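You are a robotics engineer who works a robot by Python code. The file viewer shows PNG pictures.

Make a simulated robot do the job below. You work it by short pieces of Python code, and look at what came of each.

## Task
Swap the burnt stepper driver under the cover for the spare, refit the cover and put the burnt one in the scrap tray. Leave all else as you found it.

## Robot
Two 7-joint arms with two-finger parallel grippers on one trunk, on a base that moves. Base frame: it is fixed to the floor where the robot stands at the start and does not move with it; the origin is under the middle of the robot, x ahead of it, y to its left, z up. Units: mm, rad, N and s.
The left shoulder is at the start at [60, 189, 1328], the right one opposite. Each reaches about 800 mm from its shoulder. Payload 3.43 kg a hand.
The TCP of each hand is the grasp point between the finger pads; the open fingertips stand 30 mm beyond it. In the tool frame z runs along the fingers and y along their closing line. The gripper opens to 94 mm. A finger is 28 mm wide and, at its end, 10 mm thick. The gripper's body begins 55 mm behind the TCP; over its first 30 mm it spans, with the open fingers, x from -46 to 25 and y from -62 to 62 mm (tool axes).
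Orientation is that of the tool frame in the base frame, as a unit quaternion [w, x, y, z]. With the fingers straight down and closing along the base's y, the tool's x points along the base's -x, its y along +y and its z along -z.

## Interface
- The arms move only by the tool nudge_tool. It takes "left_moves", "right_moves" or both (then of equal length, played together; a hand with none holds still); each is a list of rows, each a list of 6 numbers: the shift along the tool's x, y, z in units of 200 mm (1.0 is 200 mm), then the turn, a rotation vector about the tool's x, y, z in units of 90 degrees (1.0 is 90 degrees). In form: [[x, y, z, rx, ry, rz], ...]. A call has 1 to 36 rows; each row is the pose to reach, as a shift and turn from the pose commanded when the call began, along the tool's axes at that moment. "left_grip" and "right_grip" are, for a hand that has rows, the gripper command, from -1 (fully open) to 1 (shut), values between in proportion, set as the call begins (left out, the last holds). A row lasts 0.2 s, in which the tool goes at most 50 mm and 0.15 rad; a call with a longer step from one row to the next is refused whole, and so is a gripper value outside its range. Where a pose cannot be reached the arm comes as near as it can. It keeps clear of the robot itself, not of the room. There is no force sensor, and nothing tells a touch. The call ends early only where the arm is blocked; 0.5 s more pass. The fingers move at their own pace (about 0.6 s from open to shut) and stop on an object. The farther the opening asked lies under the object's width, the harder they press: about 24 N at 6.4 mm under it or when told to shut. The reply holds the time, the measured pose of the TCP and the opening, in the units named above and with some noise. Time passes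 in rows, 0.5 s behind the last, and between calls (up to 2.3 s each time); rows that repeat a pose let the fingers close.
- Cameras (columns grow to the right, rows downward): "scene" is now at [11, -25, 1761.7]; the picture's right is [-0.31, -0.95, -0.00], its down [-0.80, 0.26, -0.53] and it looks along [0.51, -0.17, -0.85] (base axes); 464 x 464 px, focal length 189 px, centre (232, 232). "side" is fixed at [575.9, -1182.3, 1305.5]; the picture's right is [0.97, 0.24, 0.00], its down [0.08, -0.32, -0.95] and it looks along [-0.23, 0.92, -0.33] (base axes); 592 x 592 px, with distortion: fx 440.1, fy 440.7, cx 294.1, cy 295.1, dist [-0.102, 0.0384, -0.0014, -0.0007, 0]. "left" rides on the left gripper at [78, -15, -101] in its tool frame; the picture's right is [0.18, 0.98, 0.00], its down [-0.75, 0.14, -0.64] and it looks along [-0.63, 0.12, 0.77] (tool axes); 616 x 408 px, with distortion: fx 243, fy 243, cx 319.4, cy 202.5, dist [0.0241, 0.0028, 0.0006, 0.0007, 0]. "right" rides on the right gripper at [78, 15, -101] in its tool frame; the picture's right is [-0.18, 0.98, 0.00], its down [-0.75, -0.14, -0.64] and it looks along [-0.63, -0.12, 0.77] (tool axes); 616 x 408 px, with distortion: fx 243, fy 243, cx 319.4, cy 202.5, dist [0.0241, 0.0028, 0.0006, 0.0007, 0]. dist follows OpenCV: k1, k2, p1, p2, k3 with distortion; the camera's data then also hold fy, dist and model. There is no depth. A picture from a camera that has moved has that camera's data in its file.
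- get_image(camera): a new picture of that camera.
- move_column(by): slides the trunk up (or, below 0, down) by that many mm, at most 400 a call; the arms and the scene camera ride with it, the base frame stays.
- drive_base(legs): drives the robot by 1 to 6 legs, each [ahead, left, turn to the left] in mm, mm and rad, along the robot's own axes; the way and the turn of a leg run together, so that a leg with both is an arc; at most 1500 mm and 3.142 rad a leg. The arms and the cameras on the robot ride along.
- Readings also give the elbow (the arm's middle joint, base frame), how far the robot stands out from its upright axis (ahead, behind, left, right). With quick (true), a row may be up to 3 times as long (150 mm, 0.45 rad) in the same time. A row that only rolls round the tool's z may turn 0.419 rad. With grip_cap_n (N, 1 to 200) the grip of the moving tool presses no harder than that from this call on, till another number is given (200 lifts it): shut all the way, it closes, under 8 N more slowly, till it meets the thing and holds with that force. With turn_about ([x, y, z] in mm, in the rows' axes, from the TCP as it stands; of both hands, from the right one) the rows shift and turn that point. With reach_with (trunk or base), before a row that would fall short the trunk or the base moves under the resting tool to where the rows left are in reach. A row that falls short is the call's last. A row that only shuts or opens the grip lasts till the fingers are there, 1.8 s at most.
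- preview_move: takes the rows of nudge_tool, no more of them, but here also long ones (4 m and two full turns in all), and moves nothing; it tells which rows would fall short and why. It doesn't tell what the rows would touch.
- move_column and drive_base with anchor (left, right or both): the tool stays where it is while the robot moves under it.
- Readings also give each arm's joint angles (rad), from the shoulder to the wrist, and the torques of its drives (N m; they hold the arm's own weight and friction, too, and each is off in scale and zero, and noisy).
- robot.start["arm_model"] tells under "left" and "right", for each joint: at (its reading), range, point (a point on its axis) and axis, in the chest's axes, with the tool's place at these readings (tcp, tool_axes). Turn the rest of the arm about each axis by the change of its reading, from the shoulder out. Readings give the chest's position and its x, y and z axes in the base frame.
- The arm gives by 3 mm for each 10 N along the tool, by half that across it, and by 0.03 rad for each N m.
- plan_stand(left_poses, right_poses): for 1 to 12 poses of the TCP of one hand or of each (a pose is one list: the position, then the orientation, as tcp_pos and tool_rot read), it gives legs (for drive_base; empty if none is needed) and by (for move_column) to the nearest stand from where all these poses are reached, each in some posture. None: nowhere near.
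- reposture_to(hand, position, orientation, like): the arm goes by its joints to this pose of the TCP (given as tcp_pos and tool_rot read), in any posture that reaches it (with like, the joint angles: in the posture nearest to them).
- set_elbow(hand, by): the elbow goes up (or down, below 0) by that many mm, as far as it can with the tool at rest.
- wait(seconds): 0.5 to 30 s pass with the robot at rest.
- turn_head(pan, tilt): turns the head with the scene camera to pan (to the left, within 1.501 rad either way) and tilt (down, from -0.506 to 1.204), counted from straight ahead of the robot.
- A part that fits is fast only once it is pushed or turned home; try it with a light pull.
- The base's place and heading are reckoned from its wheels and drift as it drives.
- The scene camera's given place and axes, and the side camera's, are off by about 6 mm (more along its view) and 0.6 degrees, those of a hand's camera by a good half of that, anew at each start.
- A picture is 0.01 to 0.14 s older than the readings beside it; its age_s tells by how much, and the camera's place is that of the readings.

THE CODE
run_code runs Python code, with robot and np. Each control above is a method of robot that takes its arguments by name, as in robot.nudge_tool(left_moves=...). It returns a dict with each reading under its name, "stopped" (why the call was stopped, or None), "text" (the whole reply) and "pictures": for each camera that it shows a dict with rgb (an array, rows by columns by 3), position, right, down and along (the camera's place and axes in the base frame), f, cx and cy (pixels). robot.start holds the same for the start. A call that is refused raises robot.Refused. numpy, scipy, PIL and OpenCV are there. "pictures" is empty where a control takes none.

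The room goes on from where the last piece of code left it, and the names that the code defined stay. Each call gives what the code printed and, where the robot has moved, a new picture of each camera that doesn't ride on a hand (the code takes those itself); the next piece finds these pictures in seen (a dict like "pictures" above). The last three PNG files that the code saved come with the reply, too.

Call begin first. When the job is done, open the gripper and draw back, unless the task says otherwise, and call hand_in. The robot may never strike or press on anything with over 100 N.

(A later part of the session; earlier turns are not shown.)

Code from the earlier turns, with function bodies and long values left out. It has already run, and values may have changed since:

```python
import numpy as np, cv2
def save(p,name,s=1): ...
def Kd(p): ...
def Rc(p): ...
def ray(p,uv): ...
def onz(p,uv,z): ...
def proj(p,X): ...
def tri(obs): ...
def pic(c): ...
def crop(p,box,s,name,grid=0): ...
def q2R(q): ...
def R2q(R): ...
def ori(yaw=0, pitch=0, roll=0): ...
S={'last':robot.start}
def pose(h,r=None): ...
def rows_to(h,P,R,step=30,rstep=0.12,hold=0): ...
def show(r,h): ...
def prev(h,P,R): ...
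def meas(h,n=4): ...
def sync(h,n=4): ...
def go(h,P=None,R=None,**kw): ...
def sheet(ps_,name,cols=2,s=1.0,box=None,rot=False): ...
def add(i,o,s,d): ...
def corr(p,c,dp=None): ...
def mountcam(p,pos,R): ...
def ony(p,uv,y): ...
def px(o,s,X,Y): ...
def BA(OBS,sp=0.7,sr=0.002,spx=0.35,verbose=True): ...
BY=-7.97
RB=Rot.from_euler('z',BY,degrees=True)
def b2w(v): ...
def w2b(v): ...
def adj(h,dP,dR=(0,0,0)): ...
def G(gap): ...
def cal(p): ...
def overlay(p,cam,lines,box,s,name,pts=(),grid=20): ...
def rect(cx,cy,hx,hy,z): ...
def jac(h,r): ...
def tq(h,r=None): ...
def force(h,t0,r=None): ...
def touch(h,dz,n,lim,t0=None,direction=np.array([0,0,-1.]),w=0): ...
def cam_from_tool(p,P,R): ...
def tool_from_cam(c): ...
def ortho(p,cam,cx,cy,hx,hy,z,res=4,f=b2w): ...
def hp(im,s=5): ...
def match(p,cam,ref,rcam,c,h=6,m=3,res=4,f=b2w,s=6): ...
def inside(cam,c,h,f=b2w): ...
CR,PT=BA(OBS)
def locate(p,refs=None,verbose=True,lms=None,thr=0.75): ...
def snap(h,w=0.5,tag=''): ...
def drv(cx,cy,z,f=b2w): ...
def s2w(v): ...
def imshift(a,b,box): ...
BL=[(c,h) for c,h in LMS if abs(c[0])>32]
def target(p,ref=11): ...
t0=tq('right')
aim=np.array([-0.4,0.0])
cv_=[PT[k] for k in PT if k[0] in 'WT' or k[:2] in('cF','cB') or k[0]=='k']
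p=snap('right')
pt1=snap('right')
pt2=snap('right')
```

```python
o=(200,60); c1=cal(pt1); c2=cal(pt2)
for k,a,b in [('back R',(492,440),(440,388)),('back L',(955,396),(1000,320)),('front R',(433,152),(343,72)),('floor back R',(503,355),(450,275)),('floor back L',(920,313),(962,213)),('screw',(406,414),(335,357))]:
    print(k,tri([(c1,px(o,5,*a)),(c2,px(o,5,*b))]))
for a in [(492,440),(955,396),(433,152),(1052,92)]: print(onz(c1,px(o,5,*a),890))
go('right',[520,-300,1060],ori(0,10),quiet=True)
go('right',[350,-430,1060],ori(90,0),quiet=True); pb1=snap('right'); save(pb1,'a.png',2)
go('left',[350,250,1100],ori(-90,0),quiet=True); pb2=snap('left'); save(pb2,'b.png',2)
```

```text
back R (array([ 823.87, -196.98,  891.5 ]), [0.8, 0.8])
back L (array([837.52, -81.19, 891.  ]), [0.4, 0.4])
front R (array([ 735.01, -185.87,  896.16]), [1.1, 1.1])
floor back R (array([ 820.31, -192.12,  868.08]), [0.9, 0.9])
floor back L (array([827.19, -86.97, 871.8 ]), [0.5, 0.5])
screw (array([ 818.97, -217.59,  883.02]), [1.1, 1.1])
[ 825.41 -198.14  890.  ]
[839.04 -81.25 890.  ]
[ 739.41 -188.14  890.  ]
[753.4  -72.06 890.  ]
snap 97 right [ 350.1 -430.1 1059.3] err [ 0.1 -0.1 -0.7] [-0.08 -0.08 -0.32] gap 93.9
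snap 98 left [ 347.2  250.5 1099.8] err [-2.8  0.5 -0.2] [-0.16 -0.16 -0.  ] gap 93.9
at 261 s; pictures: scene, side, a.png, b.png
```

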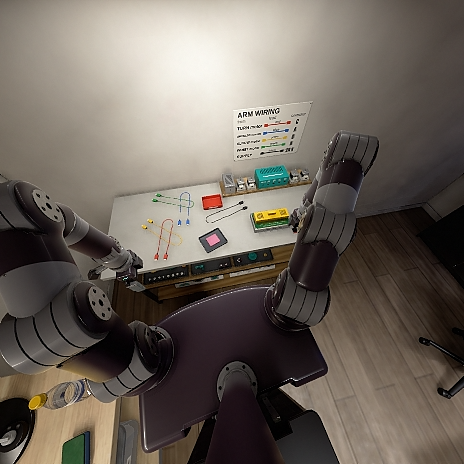

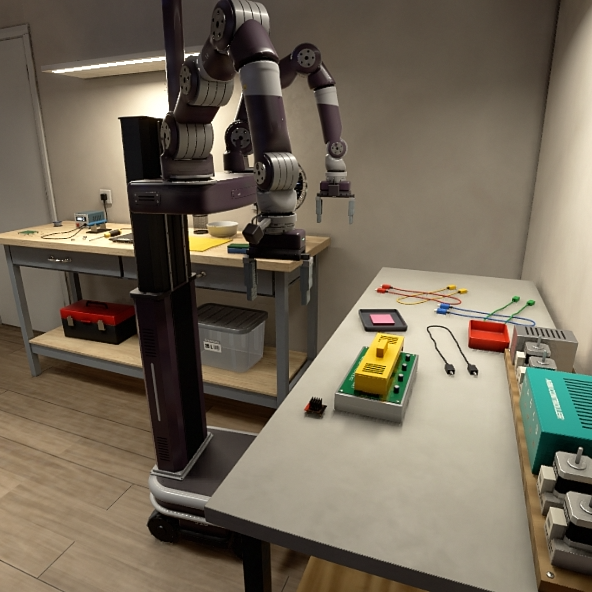

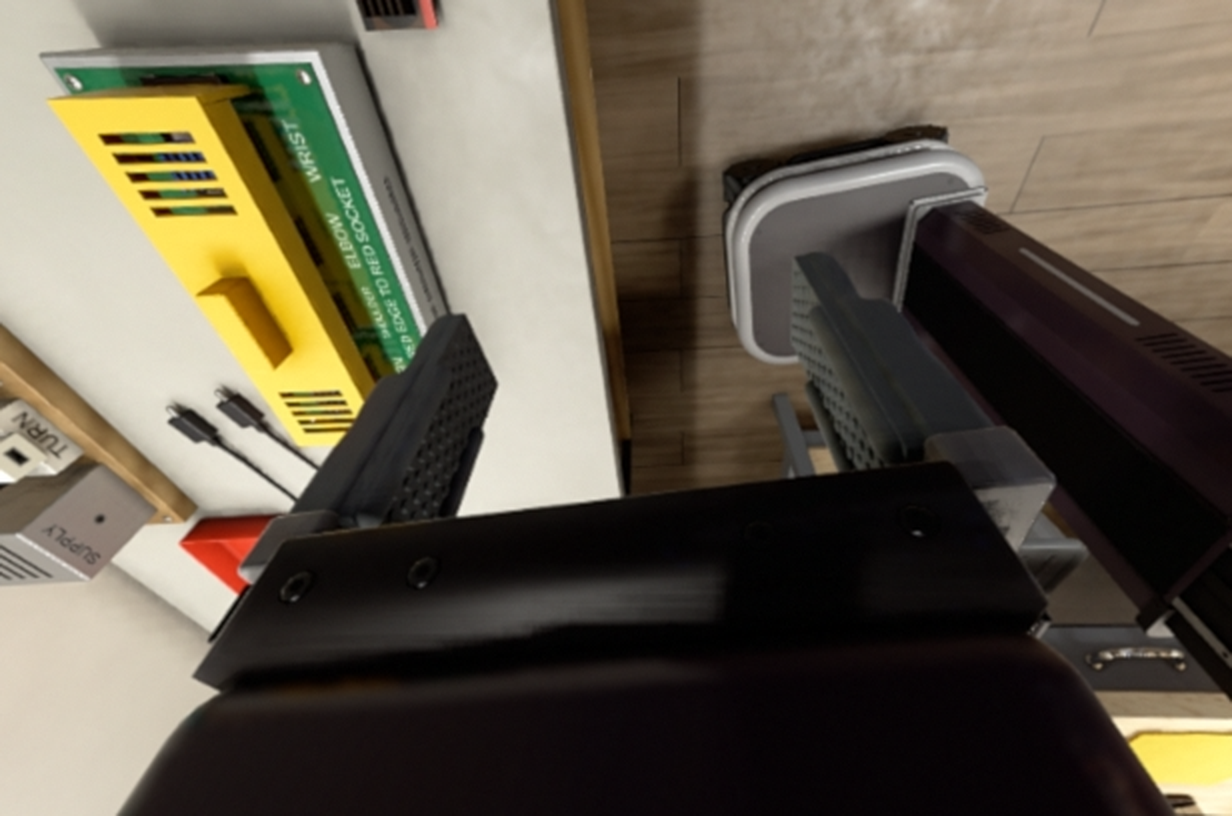

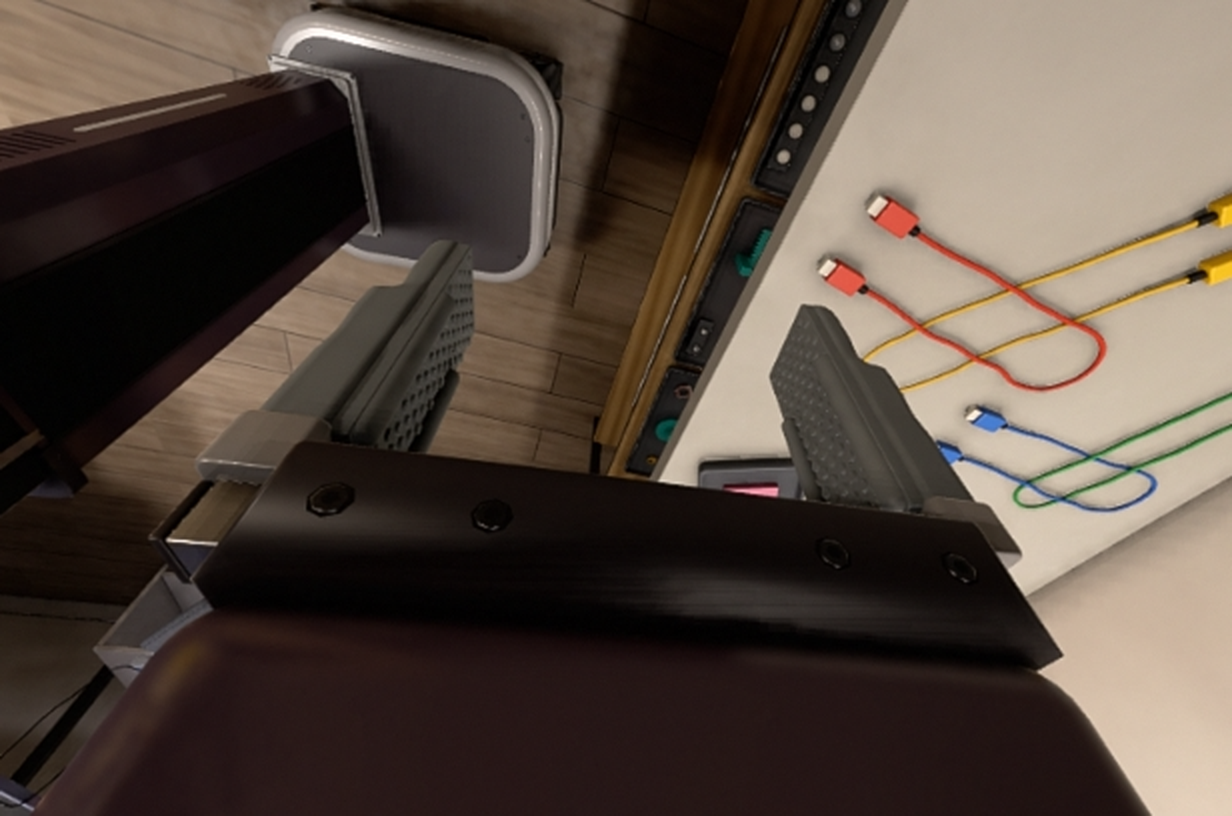

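```python
print(onz(cal(pb1),(362,100),100),onz(cal(pb1),(364,150),200),onz(cal(pb1),(368,110),250))
for pit in (0,10,15,20):
    r=robot.plan_stand(right_poses=[[785-30*np.sin(np.radians(pit)),-135,z]+R2q(ori(BY,pit)) for z in (900,980)]); print(pit,r['text'])
```

```text
[ 219.14 -146.26  100.  ] [236.21  31.74 200.  ] [ 215.99 -157.51  250.  ]
0 legs: [[150.0, 0.0, 0.0], [0.0, 0.0, 1.047]]
by: -100.0
10 legs: [[225.0, 75.0, 0.0]]
by: -100.0
15 legs: [[225.0, 75.0, 0.0]]
by: -100.0
20 legs: [[225.0, 75.0, 0.0]]
by: -100.0
at 261 s; pictures: scene, side
```

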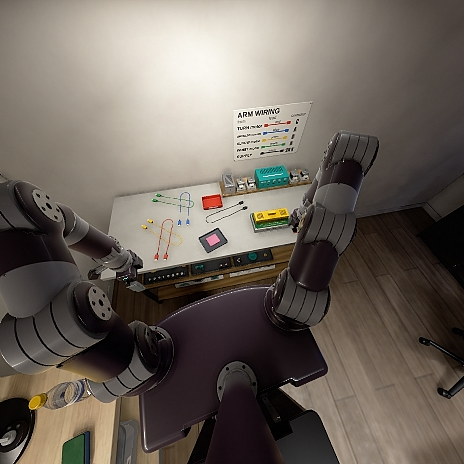

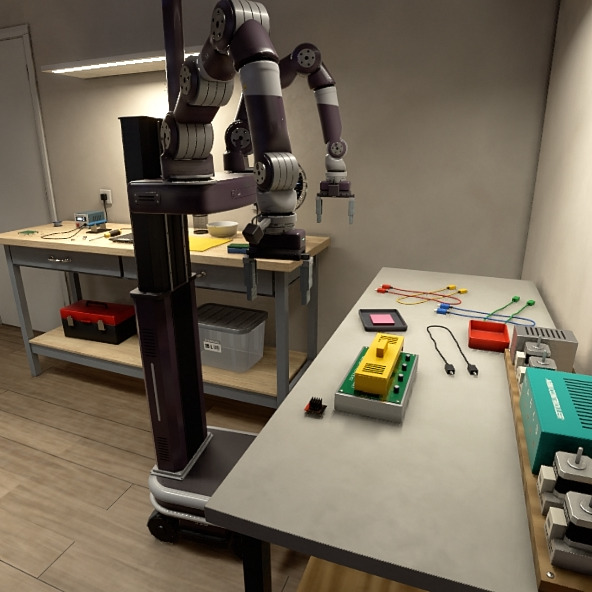

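```python
go('left',[300,260,1200],ori(0,0),quiet=True)
RT=ori(BY,15)
go('right',b2w([-96,-123,1000]),RT,grip=G(32),quiet=True)
go('right',b2w([-96,-123,935]),step=15,quiet=True); p=snap('right')
overlay(p,cal(p),drv(-88,-123,869.2),(220,40,420,240),5,'a.png')
```

```text
snap 99 right [ 436.1 -524.9  934.1] err [ 0.33  0.1  -0.9 ] [-0.09  0.03 -0.14] gap 31.7
at 269 s; pictures: scene, side, a.png
```

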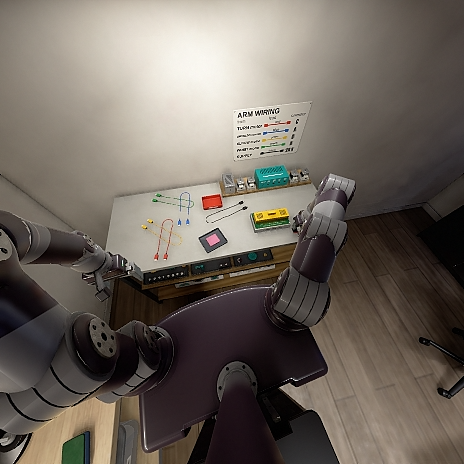

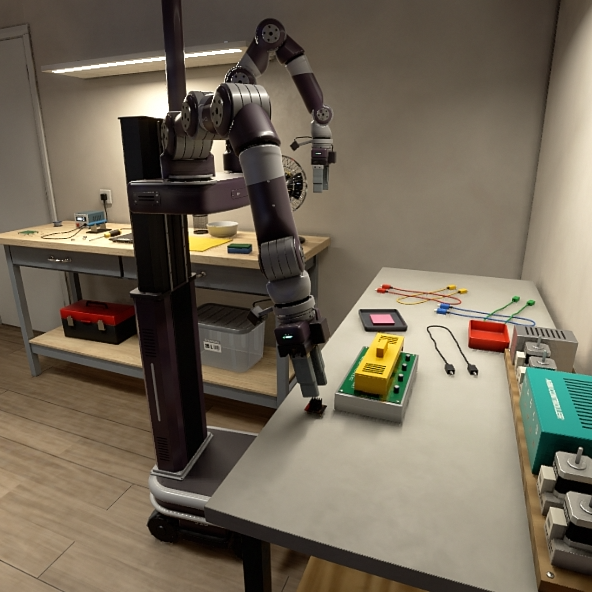

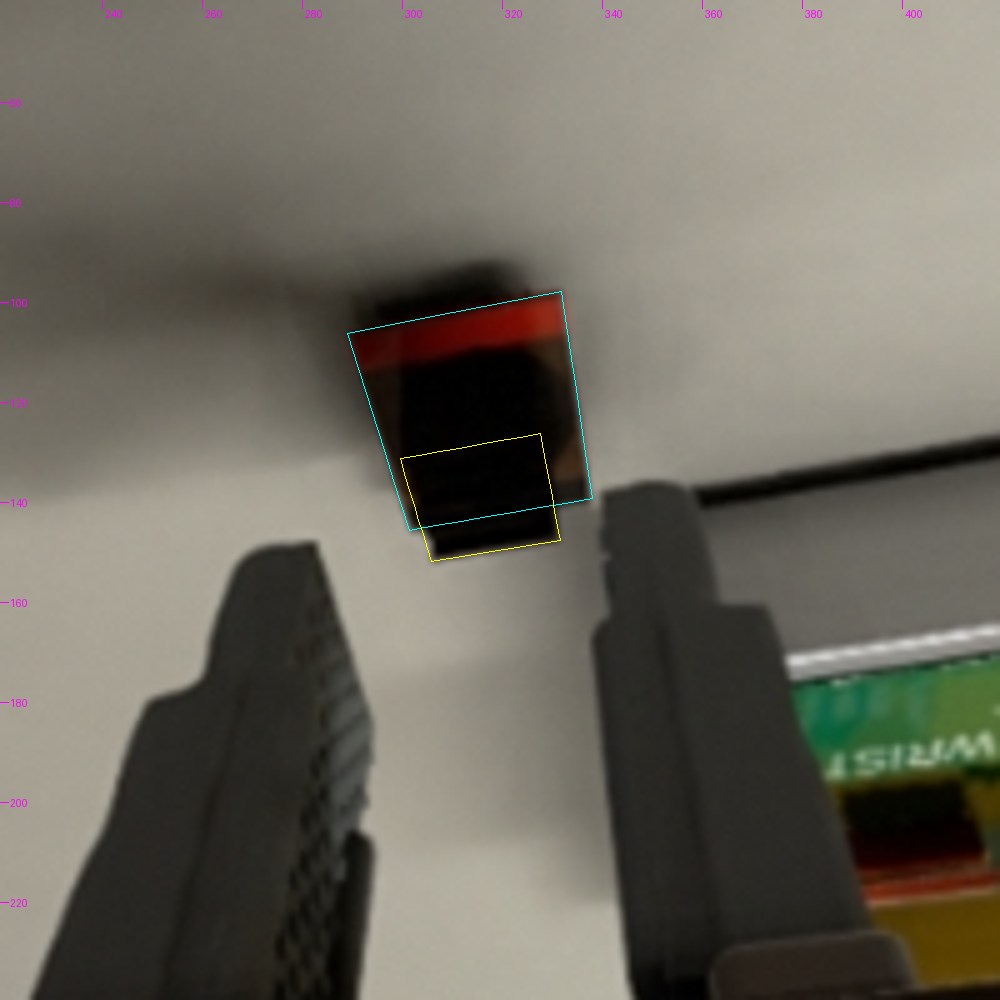

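```python
go('right',b2w([-95,-123,903.8]),step=8,quiet=True); p0=snap('right')
go('right',grip=1,hold=4,quiet=True); p1=snap('right')
go('right',b2w([-95,-123,930]),step=8,quiet=True)
go('right',b2w([-95,-123,1060]),step=25,quiet=True); p2=snap('right')
sheet([p0,p1,p2],'a.png',3,3,box=(240,90,400,240))
```

```text
snap 100 right [ 436.4 -524.8  904.9] err [-0.36  0.34  1.1 ] [-0.2   0.04 -0.15] gap 31.7
snap 101 right [ 438.1 -523.9  903.8] err [ 1.34  1.24 -0.  ] [-0.09  0.03 -0.14] gap 17.1
snap 102 right [ 437.7 -525.2 1059.9] err [ 0.94 -0.06 -0.1 ] [-0.09  0.03 -0.14] gap 17.1
at 276 s; pictures: scene, side, a.png
```

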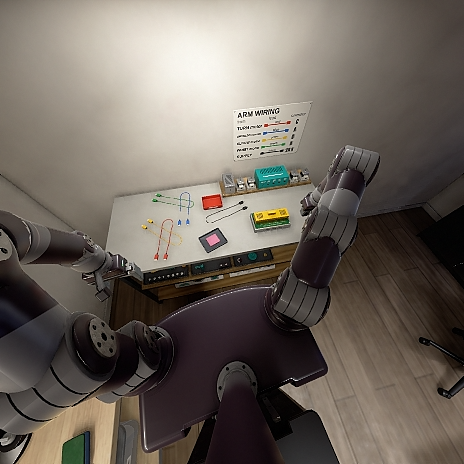

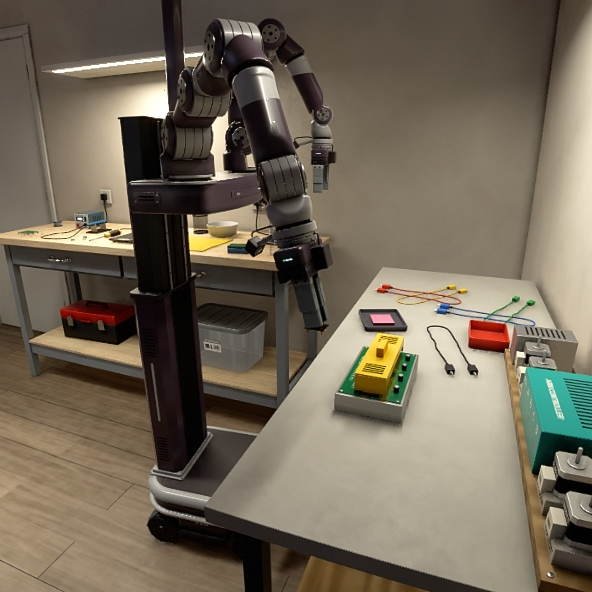

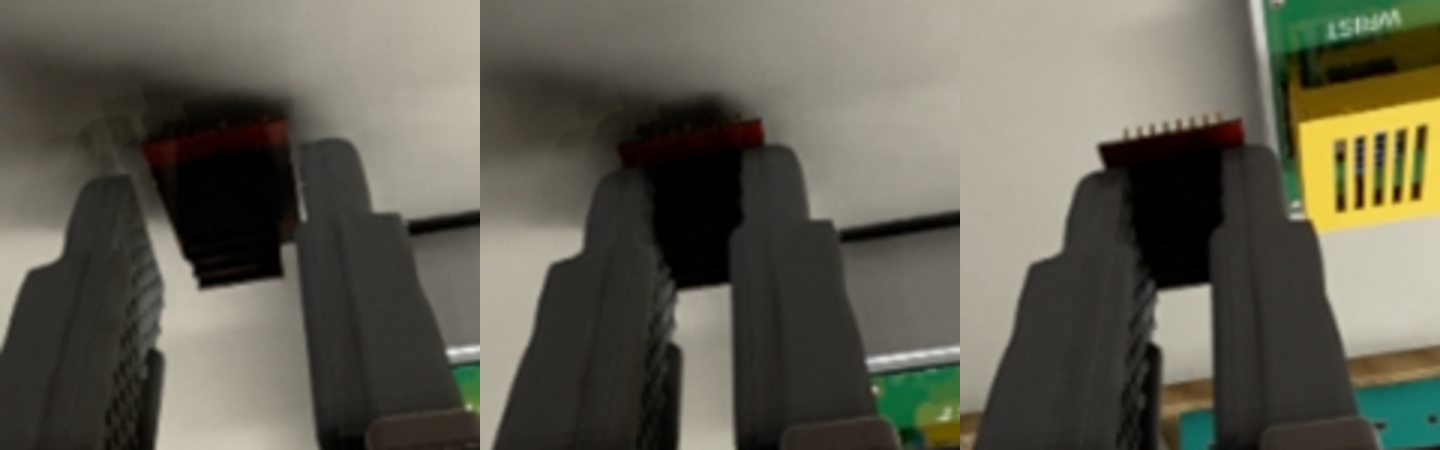

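```python
go('right',[530,-150,1120],quiet=True)
r=robot.drive_base(legs=[[125,0,0]]); print(r['stopped'],r['robot x, y, heading'],r['right_tcp_pos'])
r=robot.move_column(by=-100); print(r['text'])
sync('right',1); sync('left',1)
p=snap('right'); 
TRAY=np.array([[825.4,-198.1,890],[839,-81.2,890],[753.4,-72,890],[739.4,-188.1,890],[825.4,-198.1,890]])
overlay(p,cal(p),[(TRAY,(0,255,255))],(150,0,500,270),4,'a.png')
prev('right',[780,-135,900],RT)
```

```text
None [125.0, -0.1, -0.001] [655.2, -148.7, 1120.0]
time: 283.9
left_tcp_pos: [421.5, 263.9, 1100.6]
left_tool_rot: [0.0, 0.0, 1.0, 0.001]
left_finger_gap: 93.9
left_joint angles: [0.297, -0.014, 0.403, 2.267, -0.002, 0.483, -0.297]
left_joint torques: [-0.77, -6.07, -6.41, -4.1, 0.0, -0.01, 0.15]
left_elbow: [269.9, 214.2, 1530.4]
right_tcp_pos: [656.1, -149.0, 1021.0]
right_tool_rot: [0.131, 0.069, 0.989, -0.011]
right_finger_gap: 17.1
right_joint angles: [-0.11, 0.808, -0.019, 1.817, -0.237, 0.288, 0.471]
right_joint torques: [0.41, -12.03, -8.75, -4.77, -0.28, -0.23, 0.05]
right_elbow: [435.1, -159.3, 1433.2]
trunk travel left (down, up): [-809.0, 181.0]
robot x, y, heading: [124.8, -0.2, -0.001]
stands out: [562.0, 242.0, 323.0, 261.0]
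chest position: [127.3, 0.8, 1237.3]
chest axes: [[1.0, 0.0022, -0.0012], [-0.0022, 1.0, -0.0003], [0.0012, 0.0003, 1.0]]
head pan, tilt: [-0.318, 1.009]
snap 103 right [ 656.5 -149.  1020.5] err [ 0.1  0.  -0.2] [-0. -0. -0.] gap 17.1
every row is in reach
at 285 s; pictures: scene, side, a.png
```

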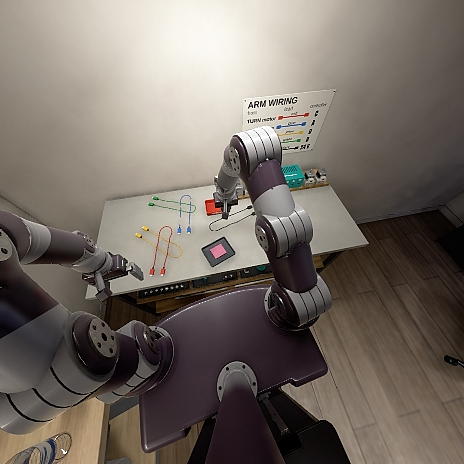

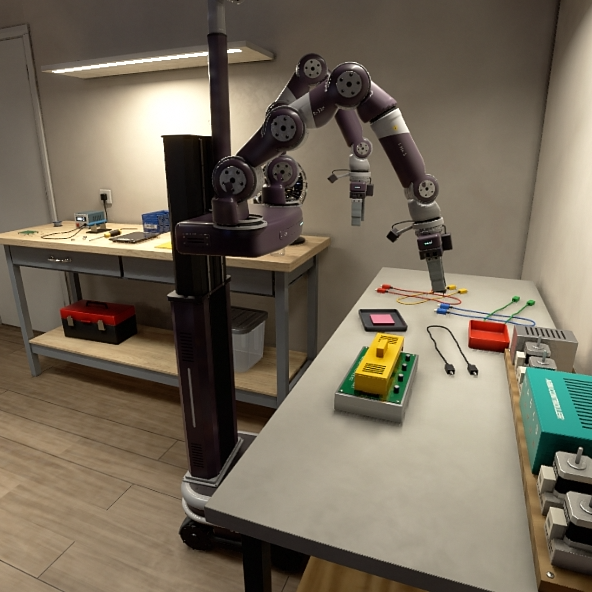

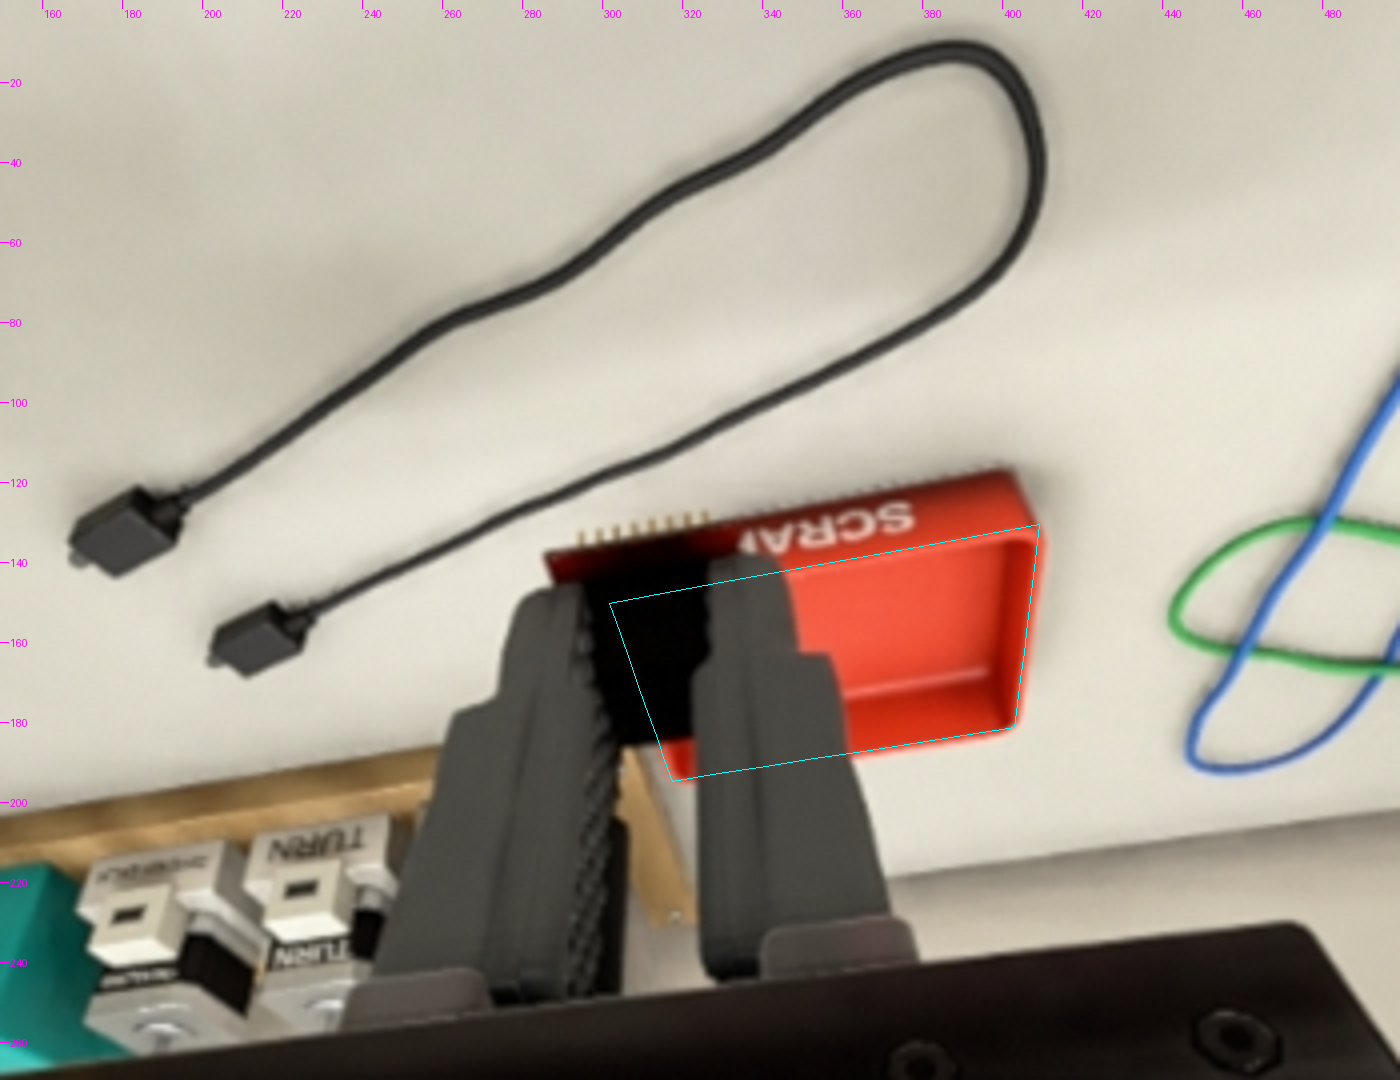

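```python
go('right',[781,-134,975],RT,quiet=True)
go('right',[781,-134,940],step=12,quiet=True); p=snap('right')
overlay(p,cal(p),[(TRAY,(0,255,255))],(150,0,500,270),3,'a.png')
go('right',[781,-134,916],step=8,quiet=True)
t0=touch('right',1.5,10,2.5); p=snap('right'); crop(p,(150,0,500,270),3,'b.png')
```

```text
snap 104 right [ 780.  -134.4  938.1] err [-1.  -0.4 -1.9] [ 0.1  -0.1   0.12] gap 17.1
cmd [ 781. -134.  913.] meas [ 779.6 -133.9  911.2] F [ 0.05 -0.04  0.34] gap 17.1
cmd [ 781.  -134.   911.5] meas [ 779.4 -133.5  909.5] F [-0.02 -0.07  0.24] gap 17.1
cmd [ 781. -134.  910.] meas [ 779.6 -133.3  909.7] F [-0.   -0.05  0.22] gap 17.1
cmd [ 781.  -134.   908.5] meas [ 781.  -132.6  907.5] F [ 0.04 -0.45  0.19] gap 17.1
cmd [ 781. -134.  907.] meas [ 780.9 -132.9  907. ] F [ 1.06 -0.61 -3.39] gap 17.1
snap 105 right [ 780.9 -132.9  907. ] err [-0.1  1.1  0. ] [ 0.1  -0.1   0.12] gap 17.1
at 293 s; pictures: scene, side, a.png, b.png
```

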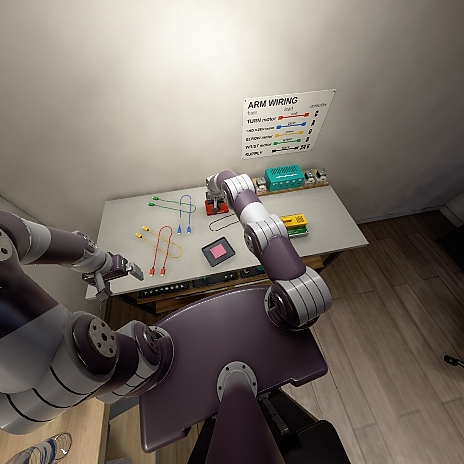

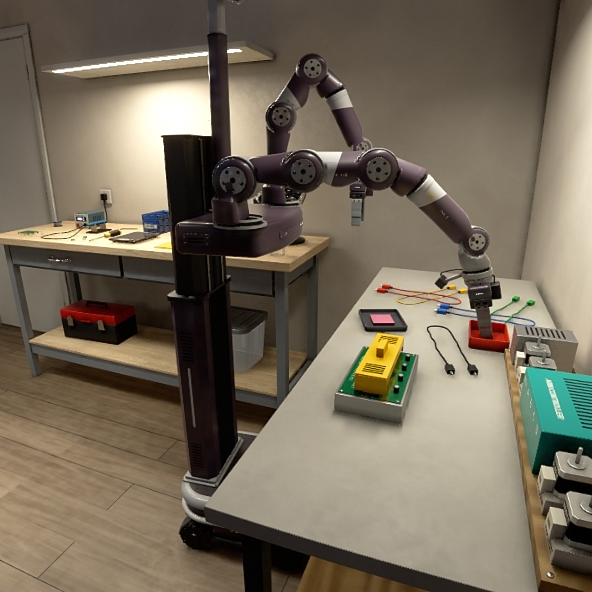

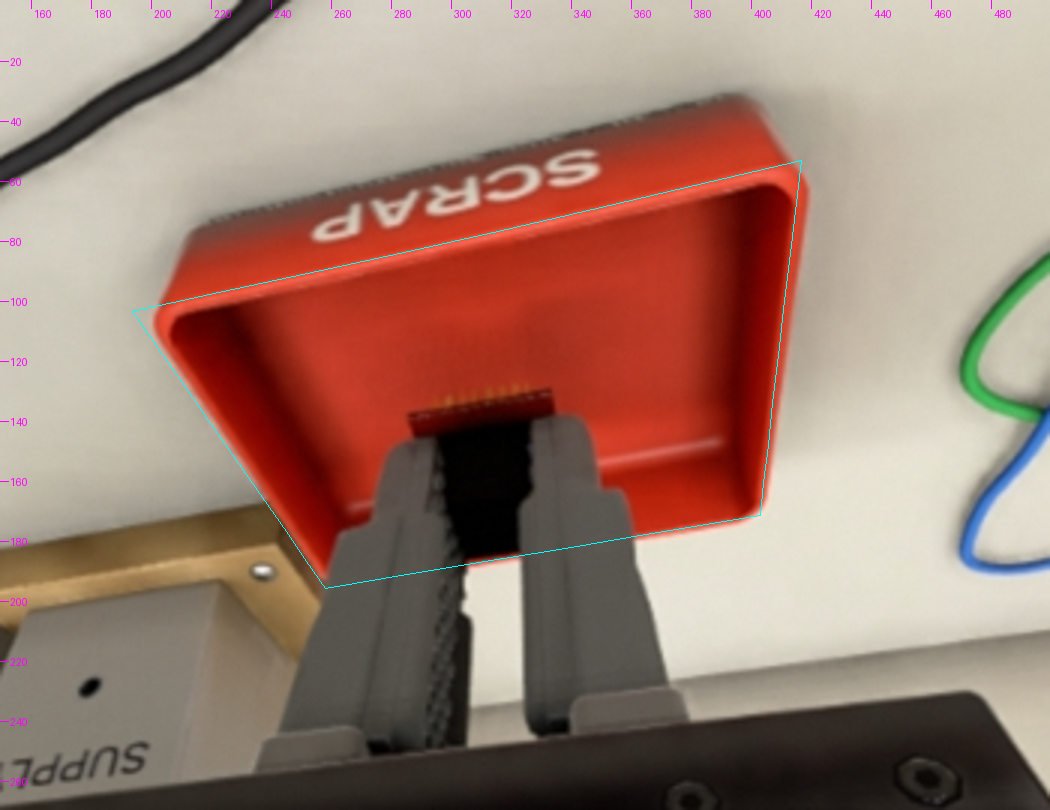

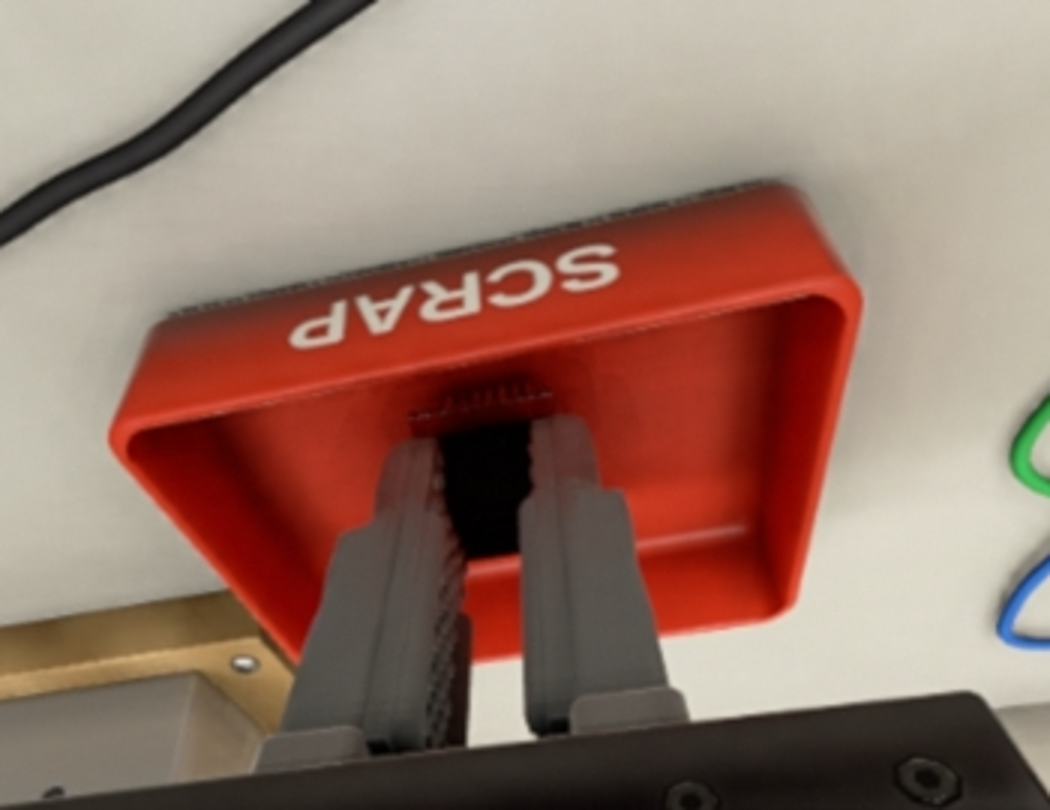

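```python
go('right',[781,-134,908],quiet=True)
go('right',grip=G(36),hold=3,quiet=True)
go('right',[772,-133,975],step=12,quiet=True)
go('right',[740,-130,1000],grip=-1,quiet=True); pf=snap('right'); crop(pf,(150,0,500,270),3,'a.png')
go('right',[620,-250,1080],ori(BY,5),quiet=True)
r=robot.move_column(by=90); print(r['stopped'])
r=robot.drive_base(legs=[[-125,0,0]]); print(r['stopped'],r['robot x, y, heading'])
sync('right',1); sync('left',1)
go('right',[420,-400,1130],ori(BY,0),quiet=True); pf2=snap('right'); save(pf2,'b.png',2)
pd=pic('side'); crop(pd,(320,260,592,460),4.5,'c.png')
print(S['last']['right_finger_gap'],S['last']['left_finger_gap'])
```

```text
snap 106 right [ 739.1 -129.   998.7] err [-0.9  1.  -1.3] [ 0.03  0.25 -0.01] gap 93.9
None
None [-1.7, 0.3, -0.002]
snap 107 right [ 418.6 -401.6 1130.3] err [-1.4 -1.6  0.3] [ 0.21 -0.24  0.06] gap 93.9
93.9 93.9
at 306 s; pictures: scene, side, a.png, b.png, c.png
```

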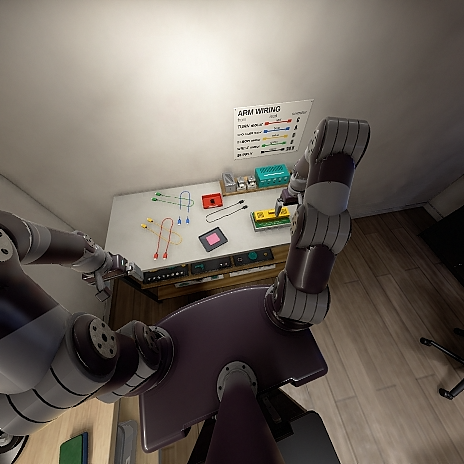

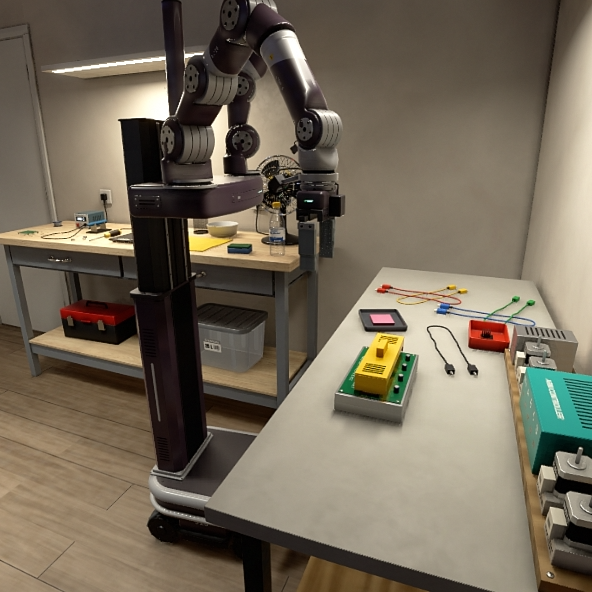

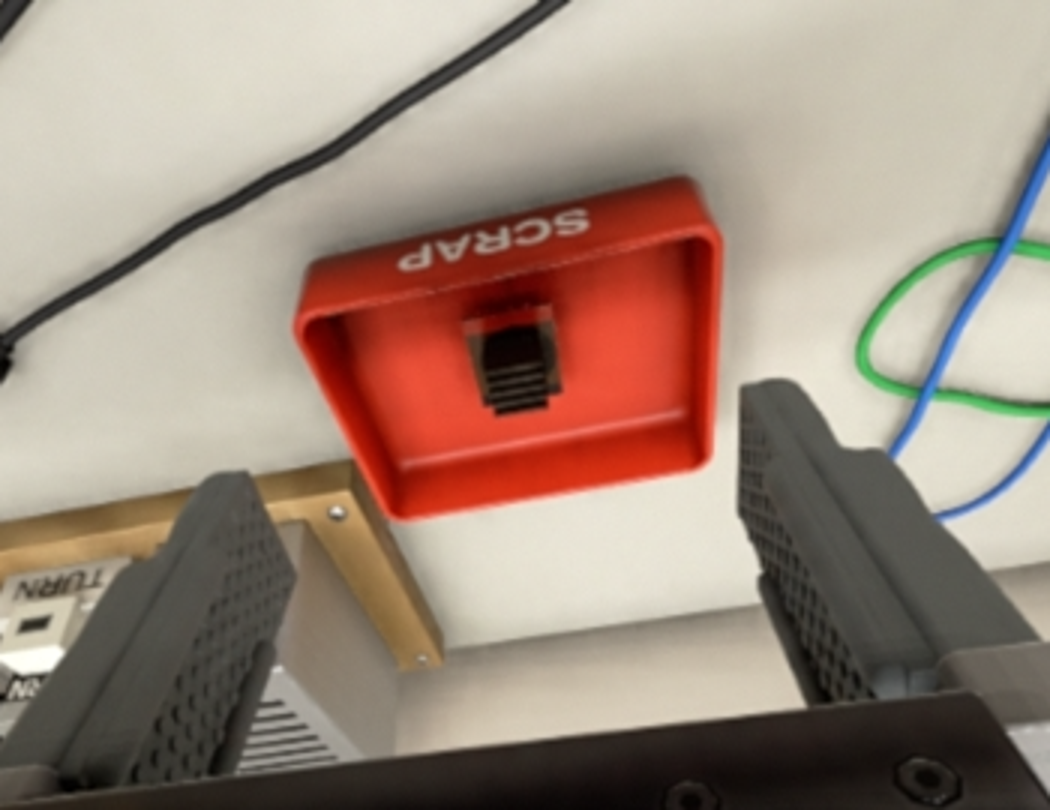

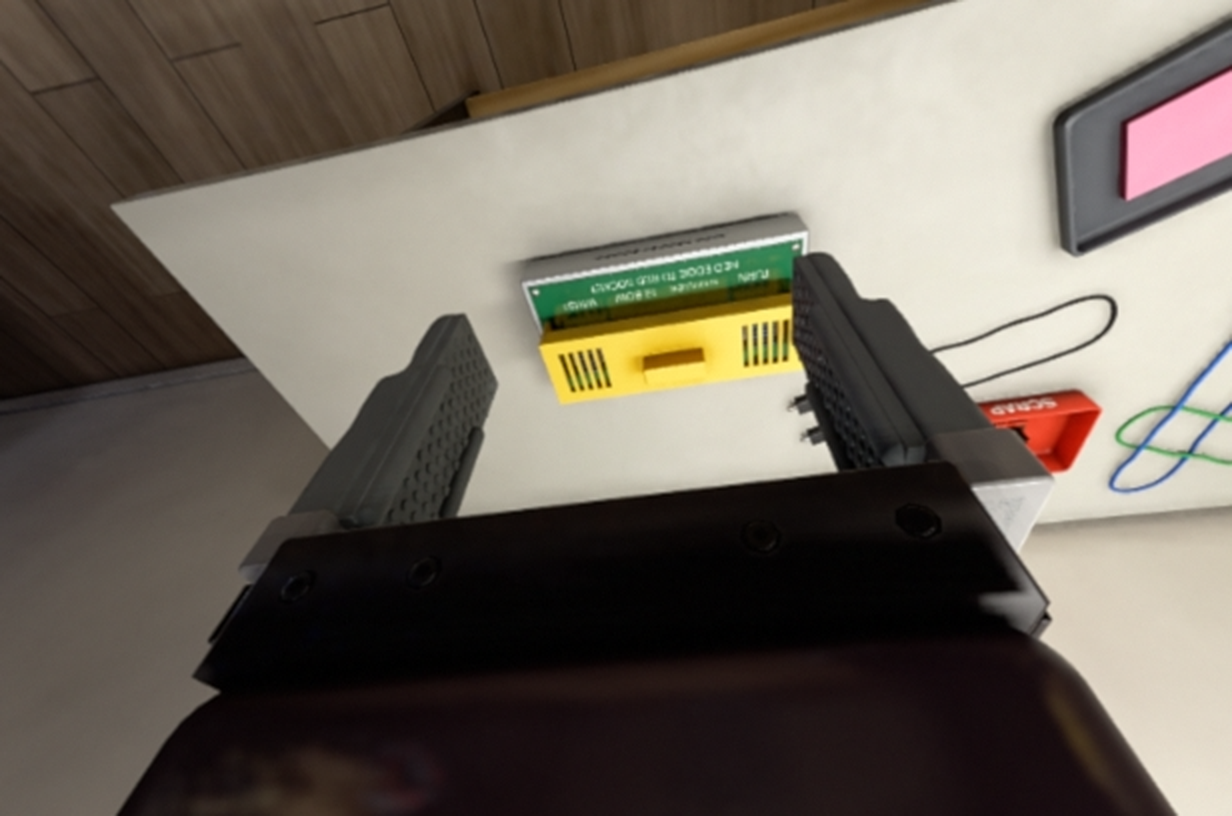

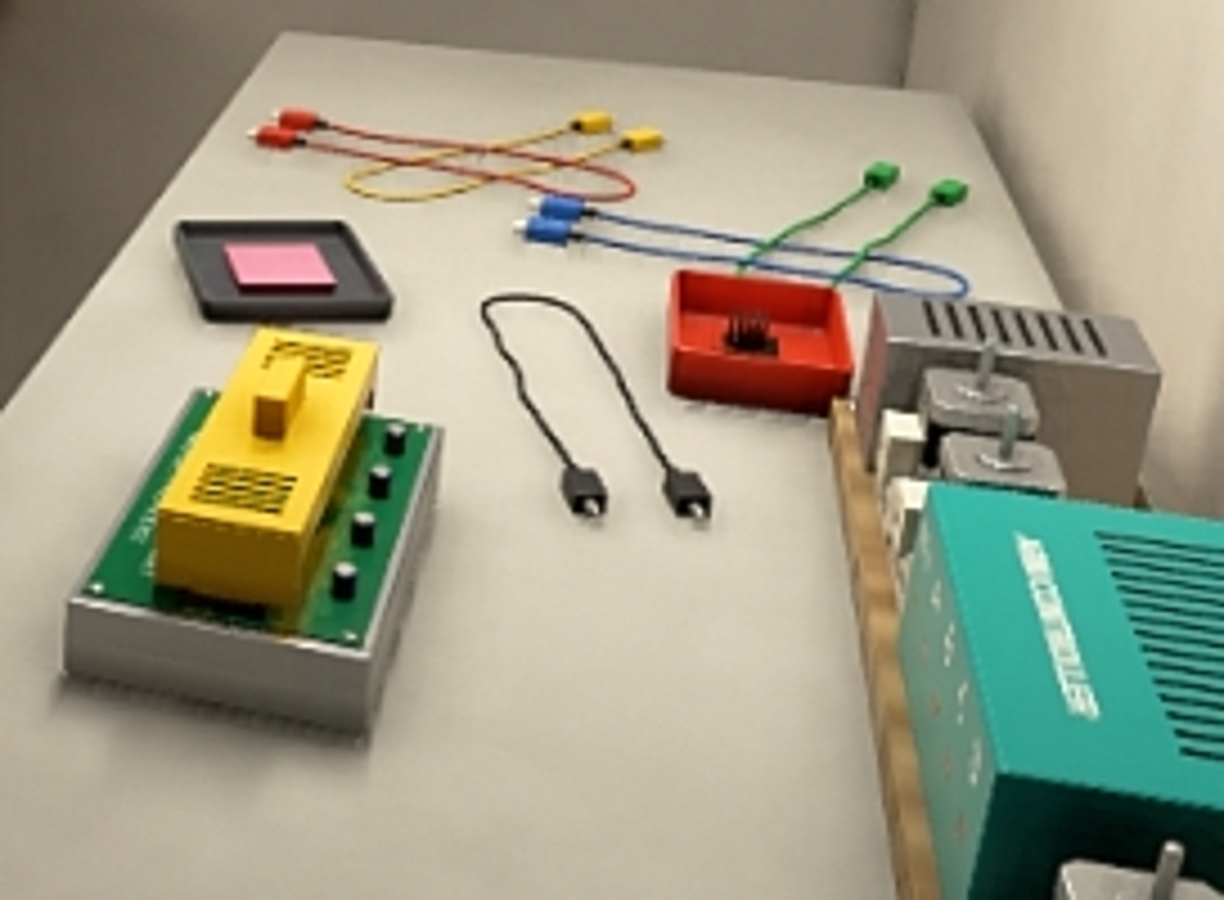

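Request:
hand_in()

```text
Handed in.
```

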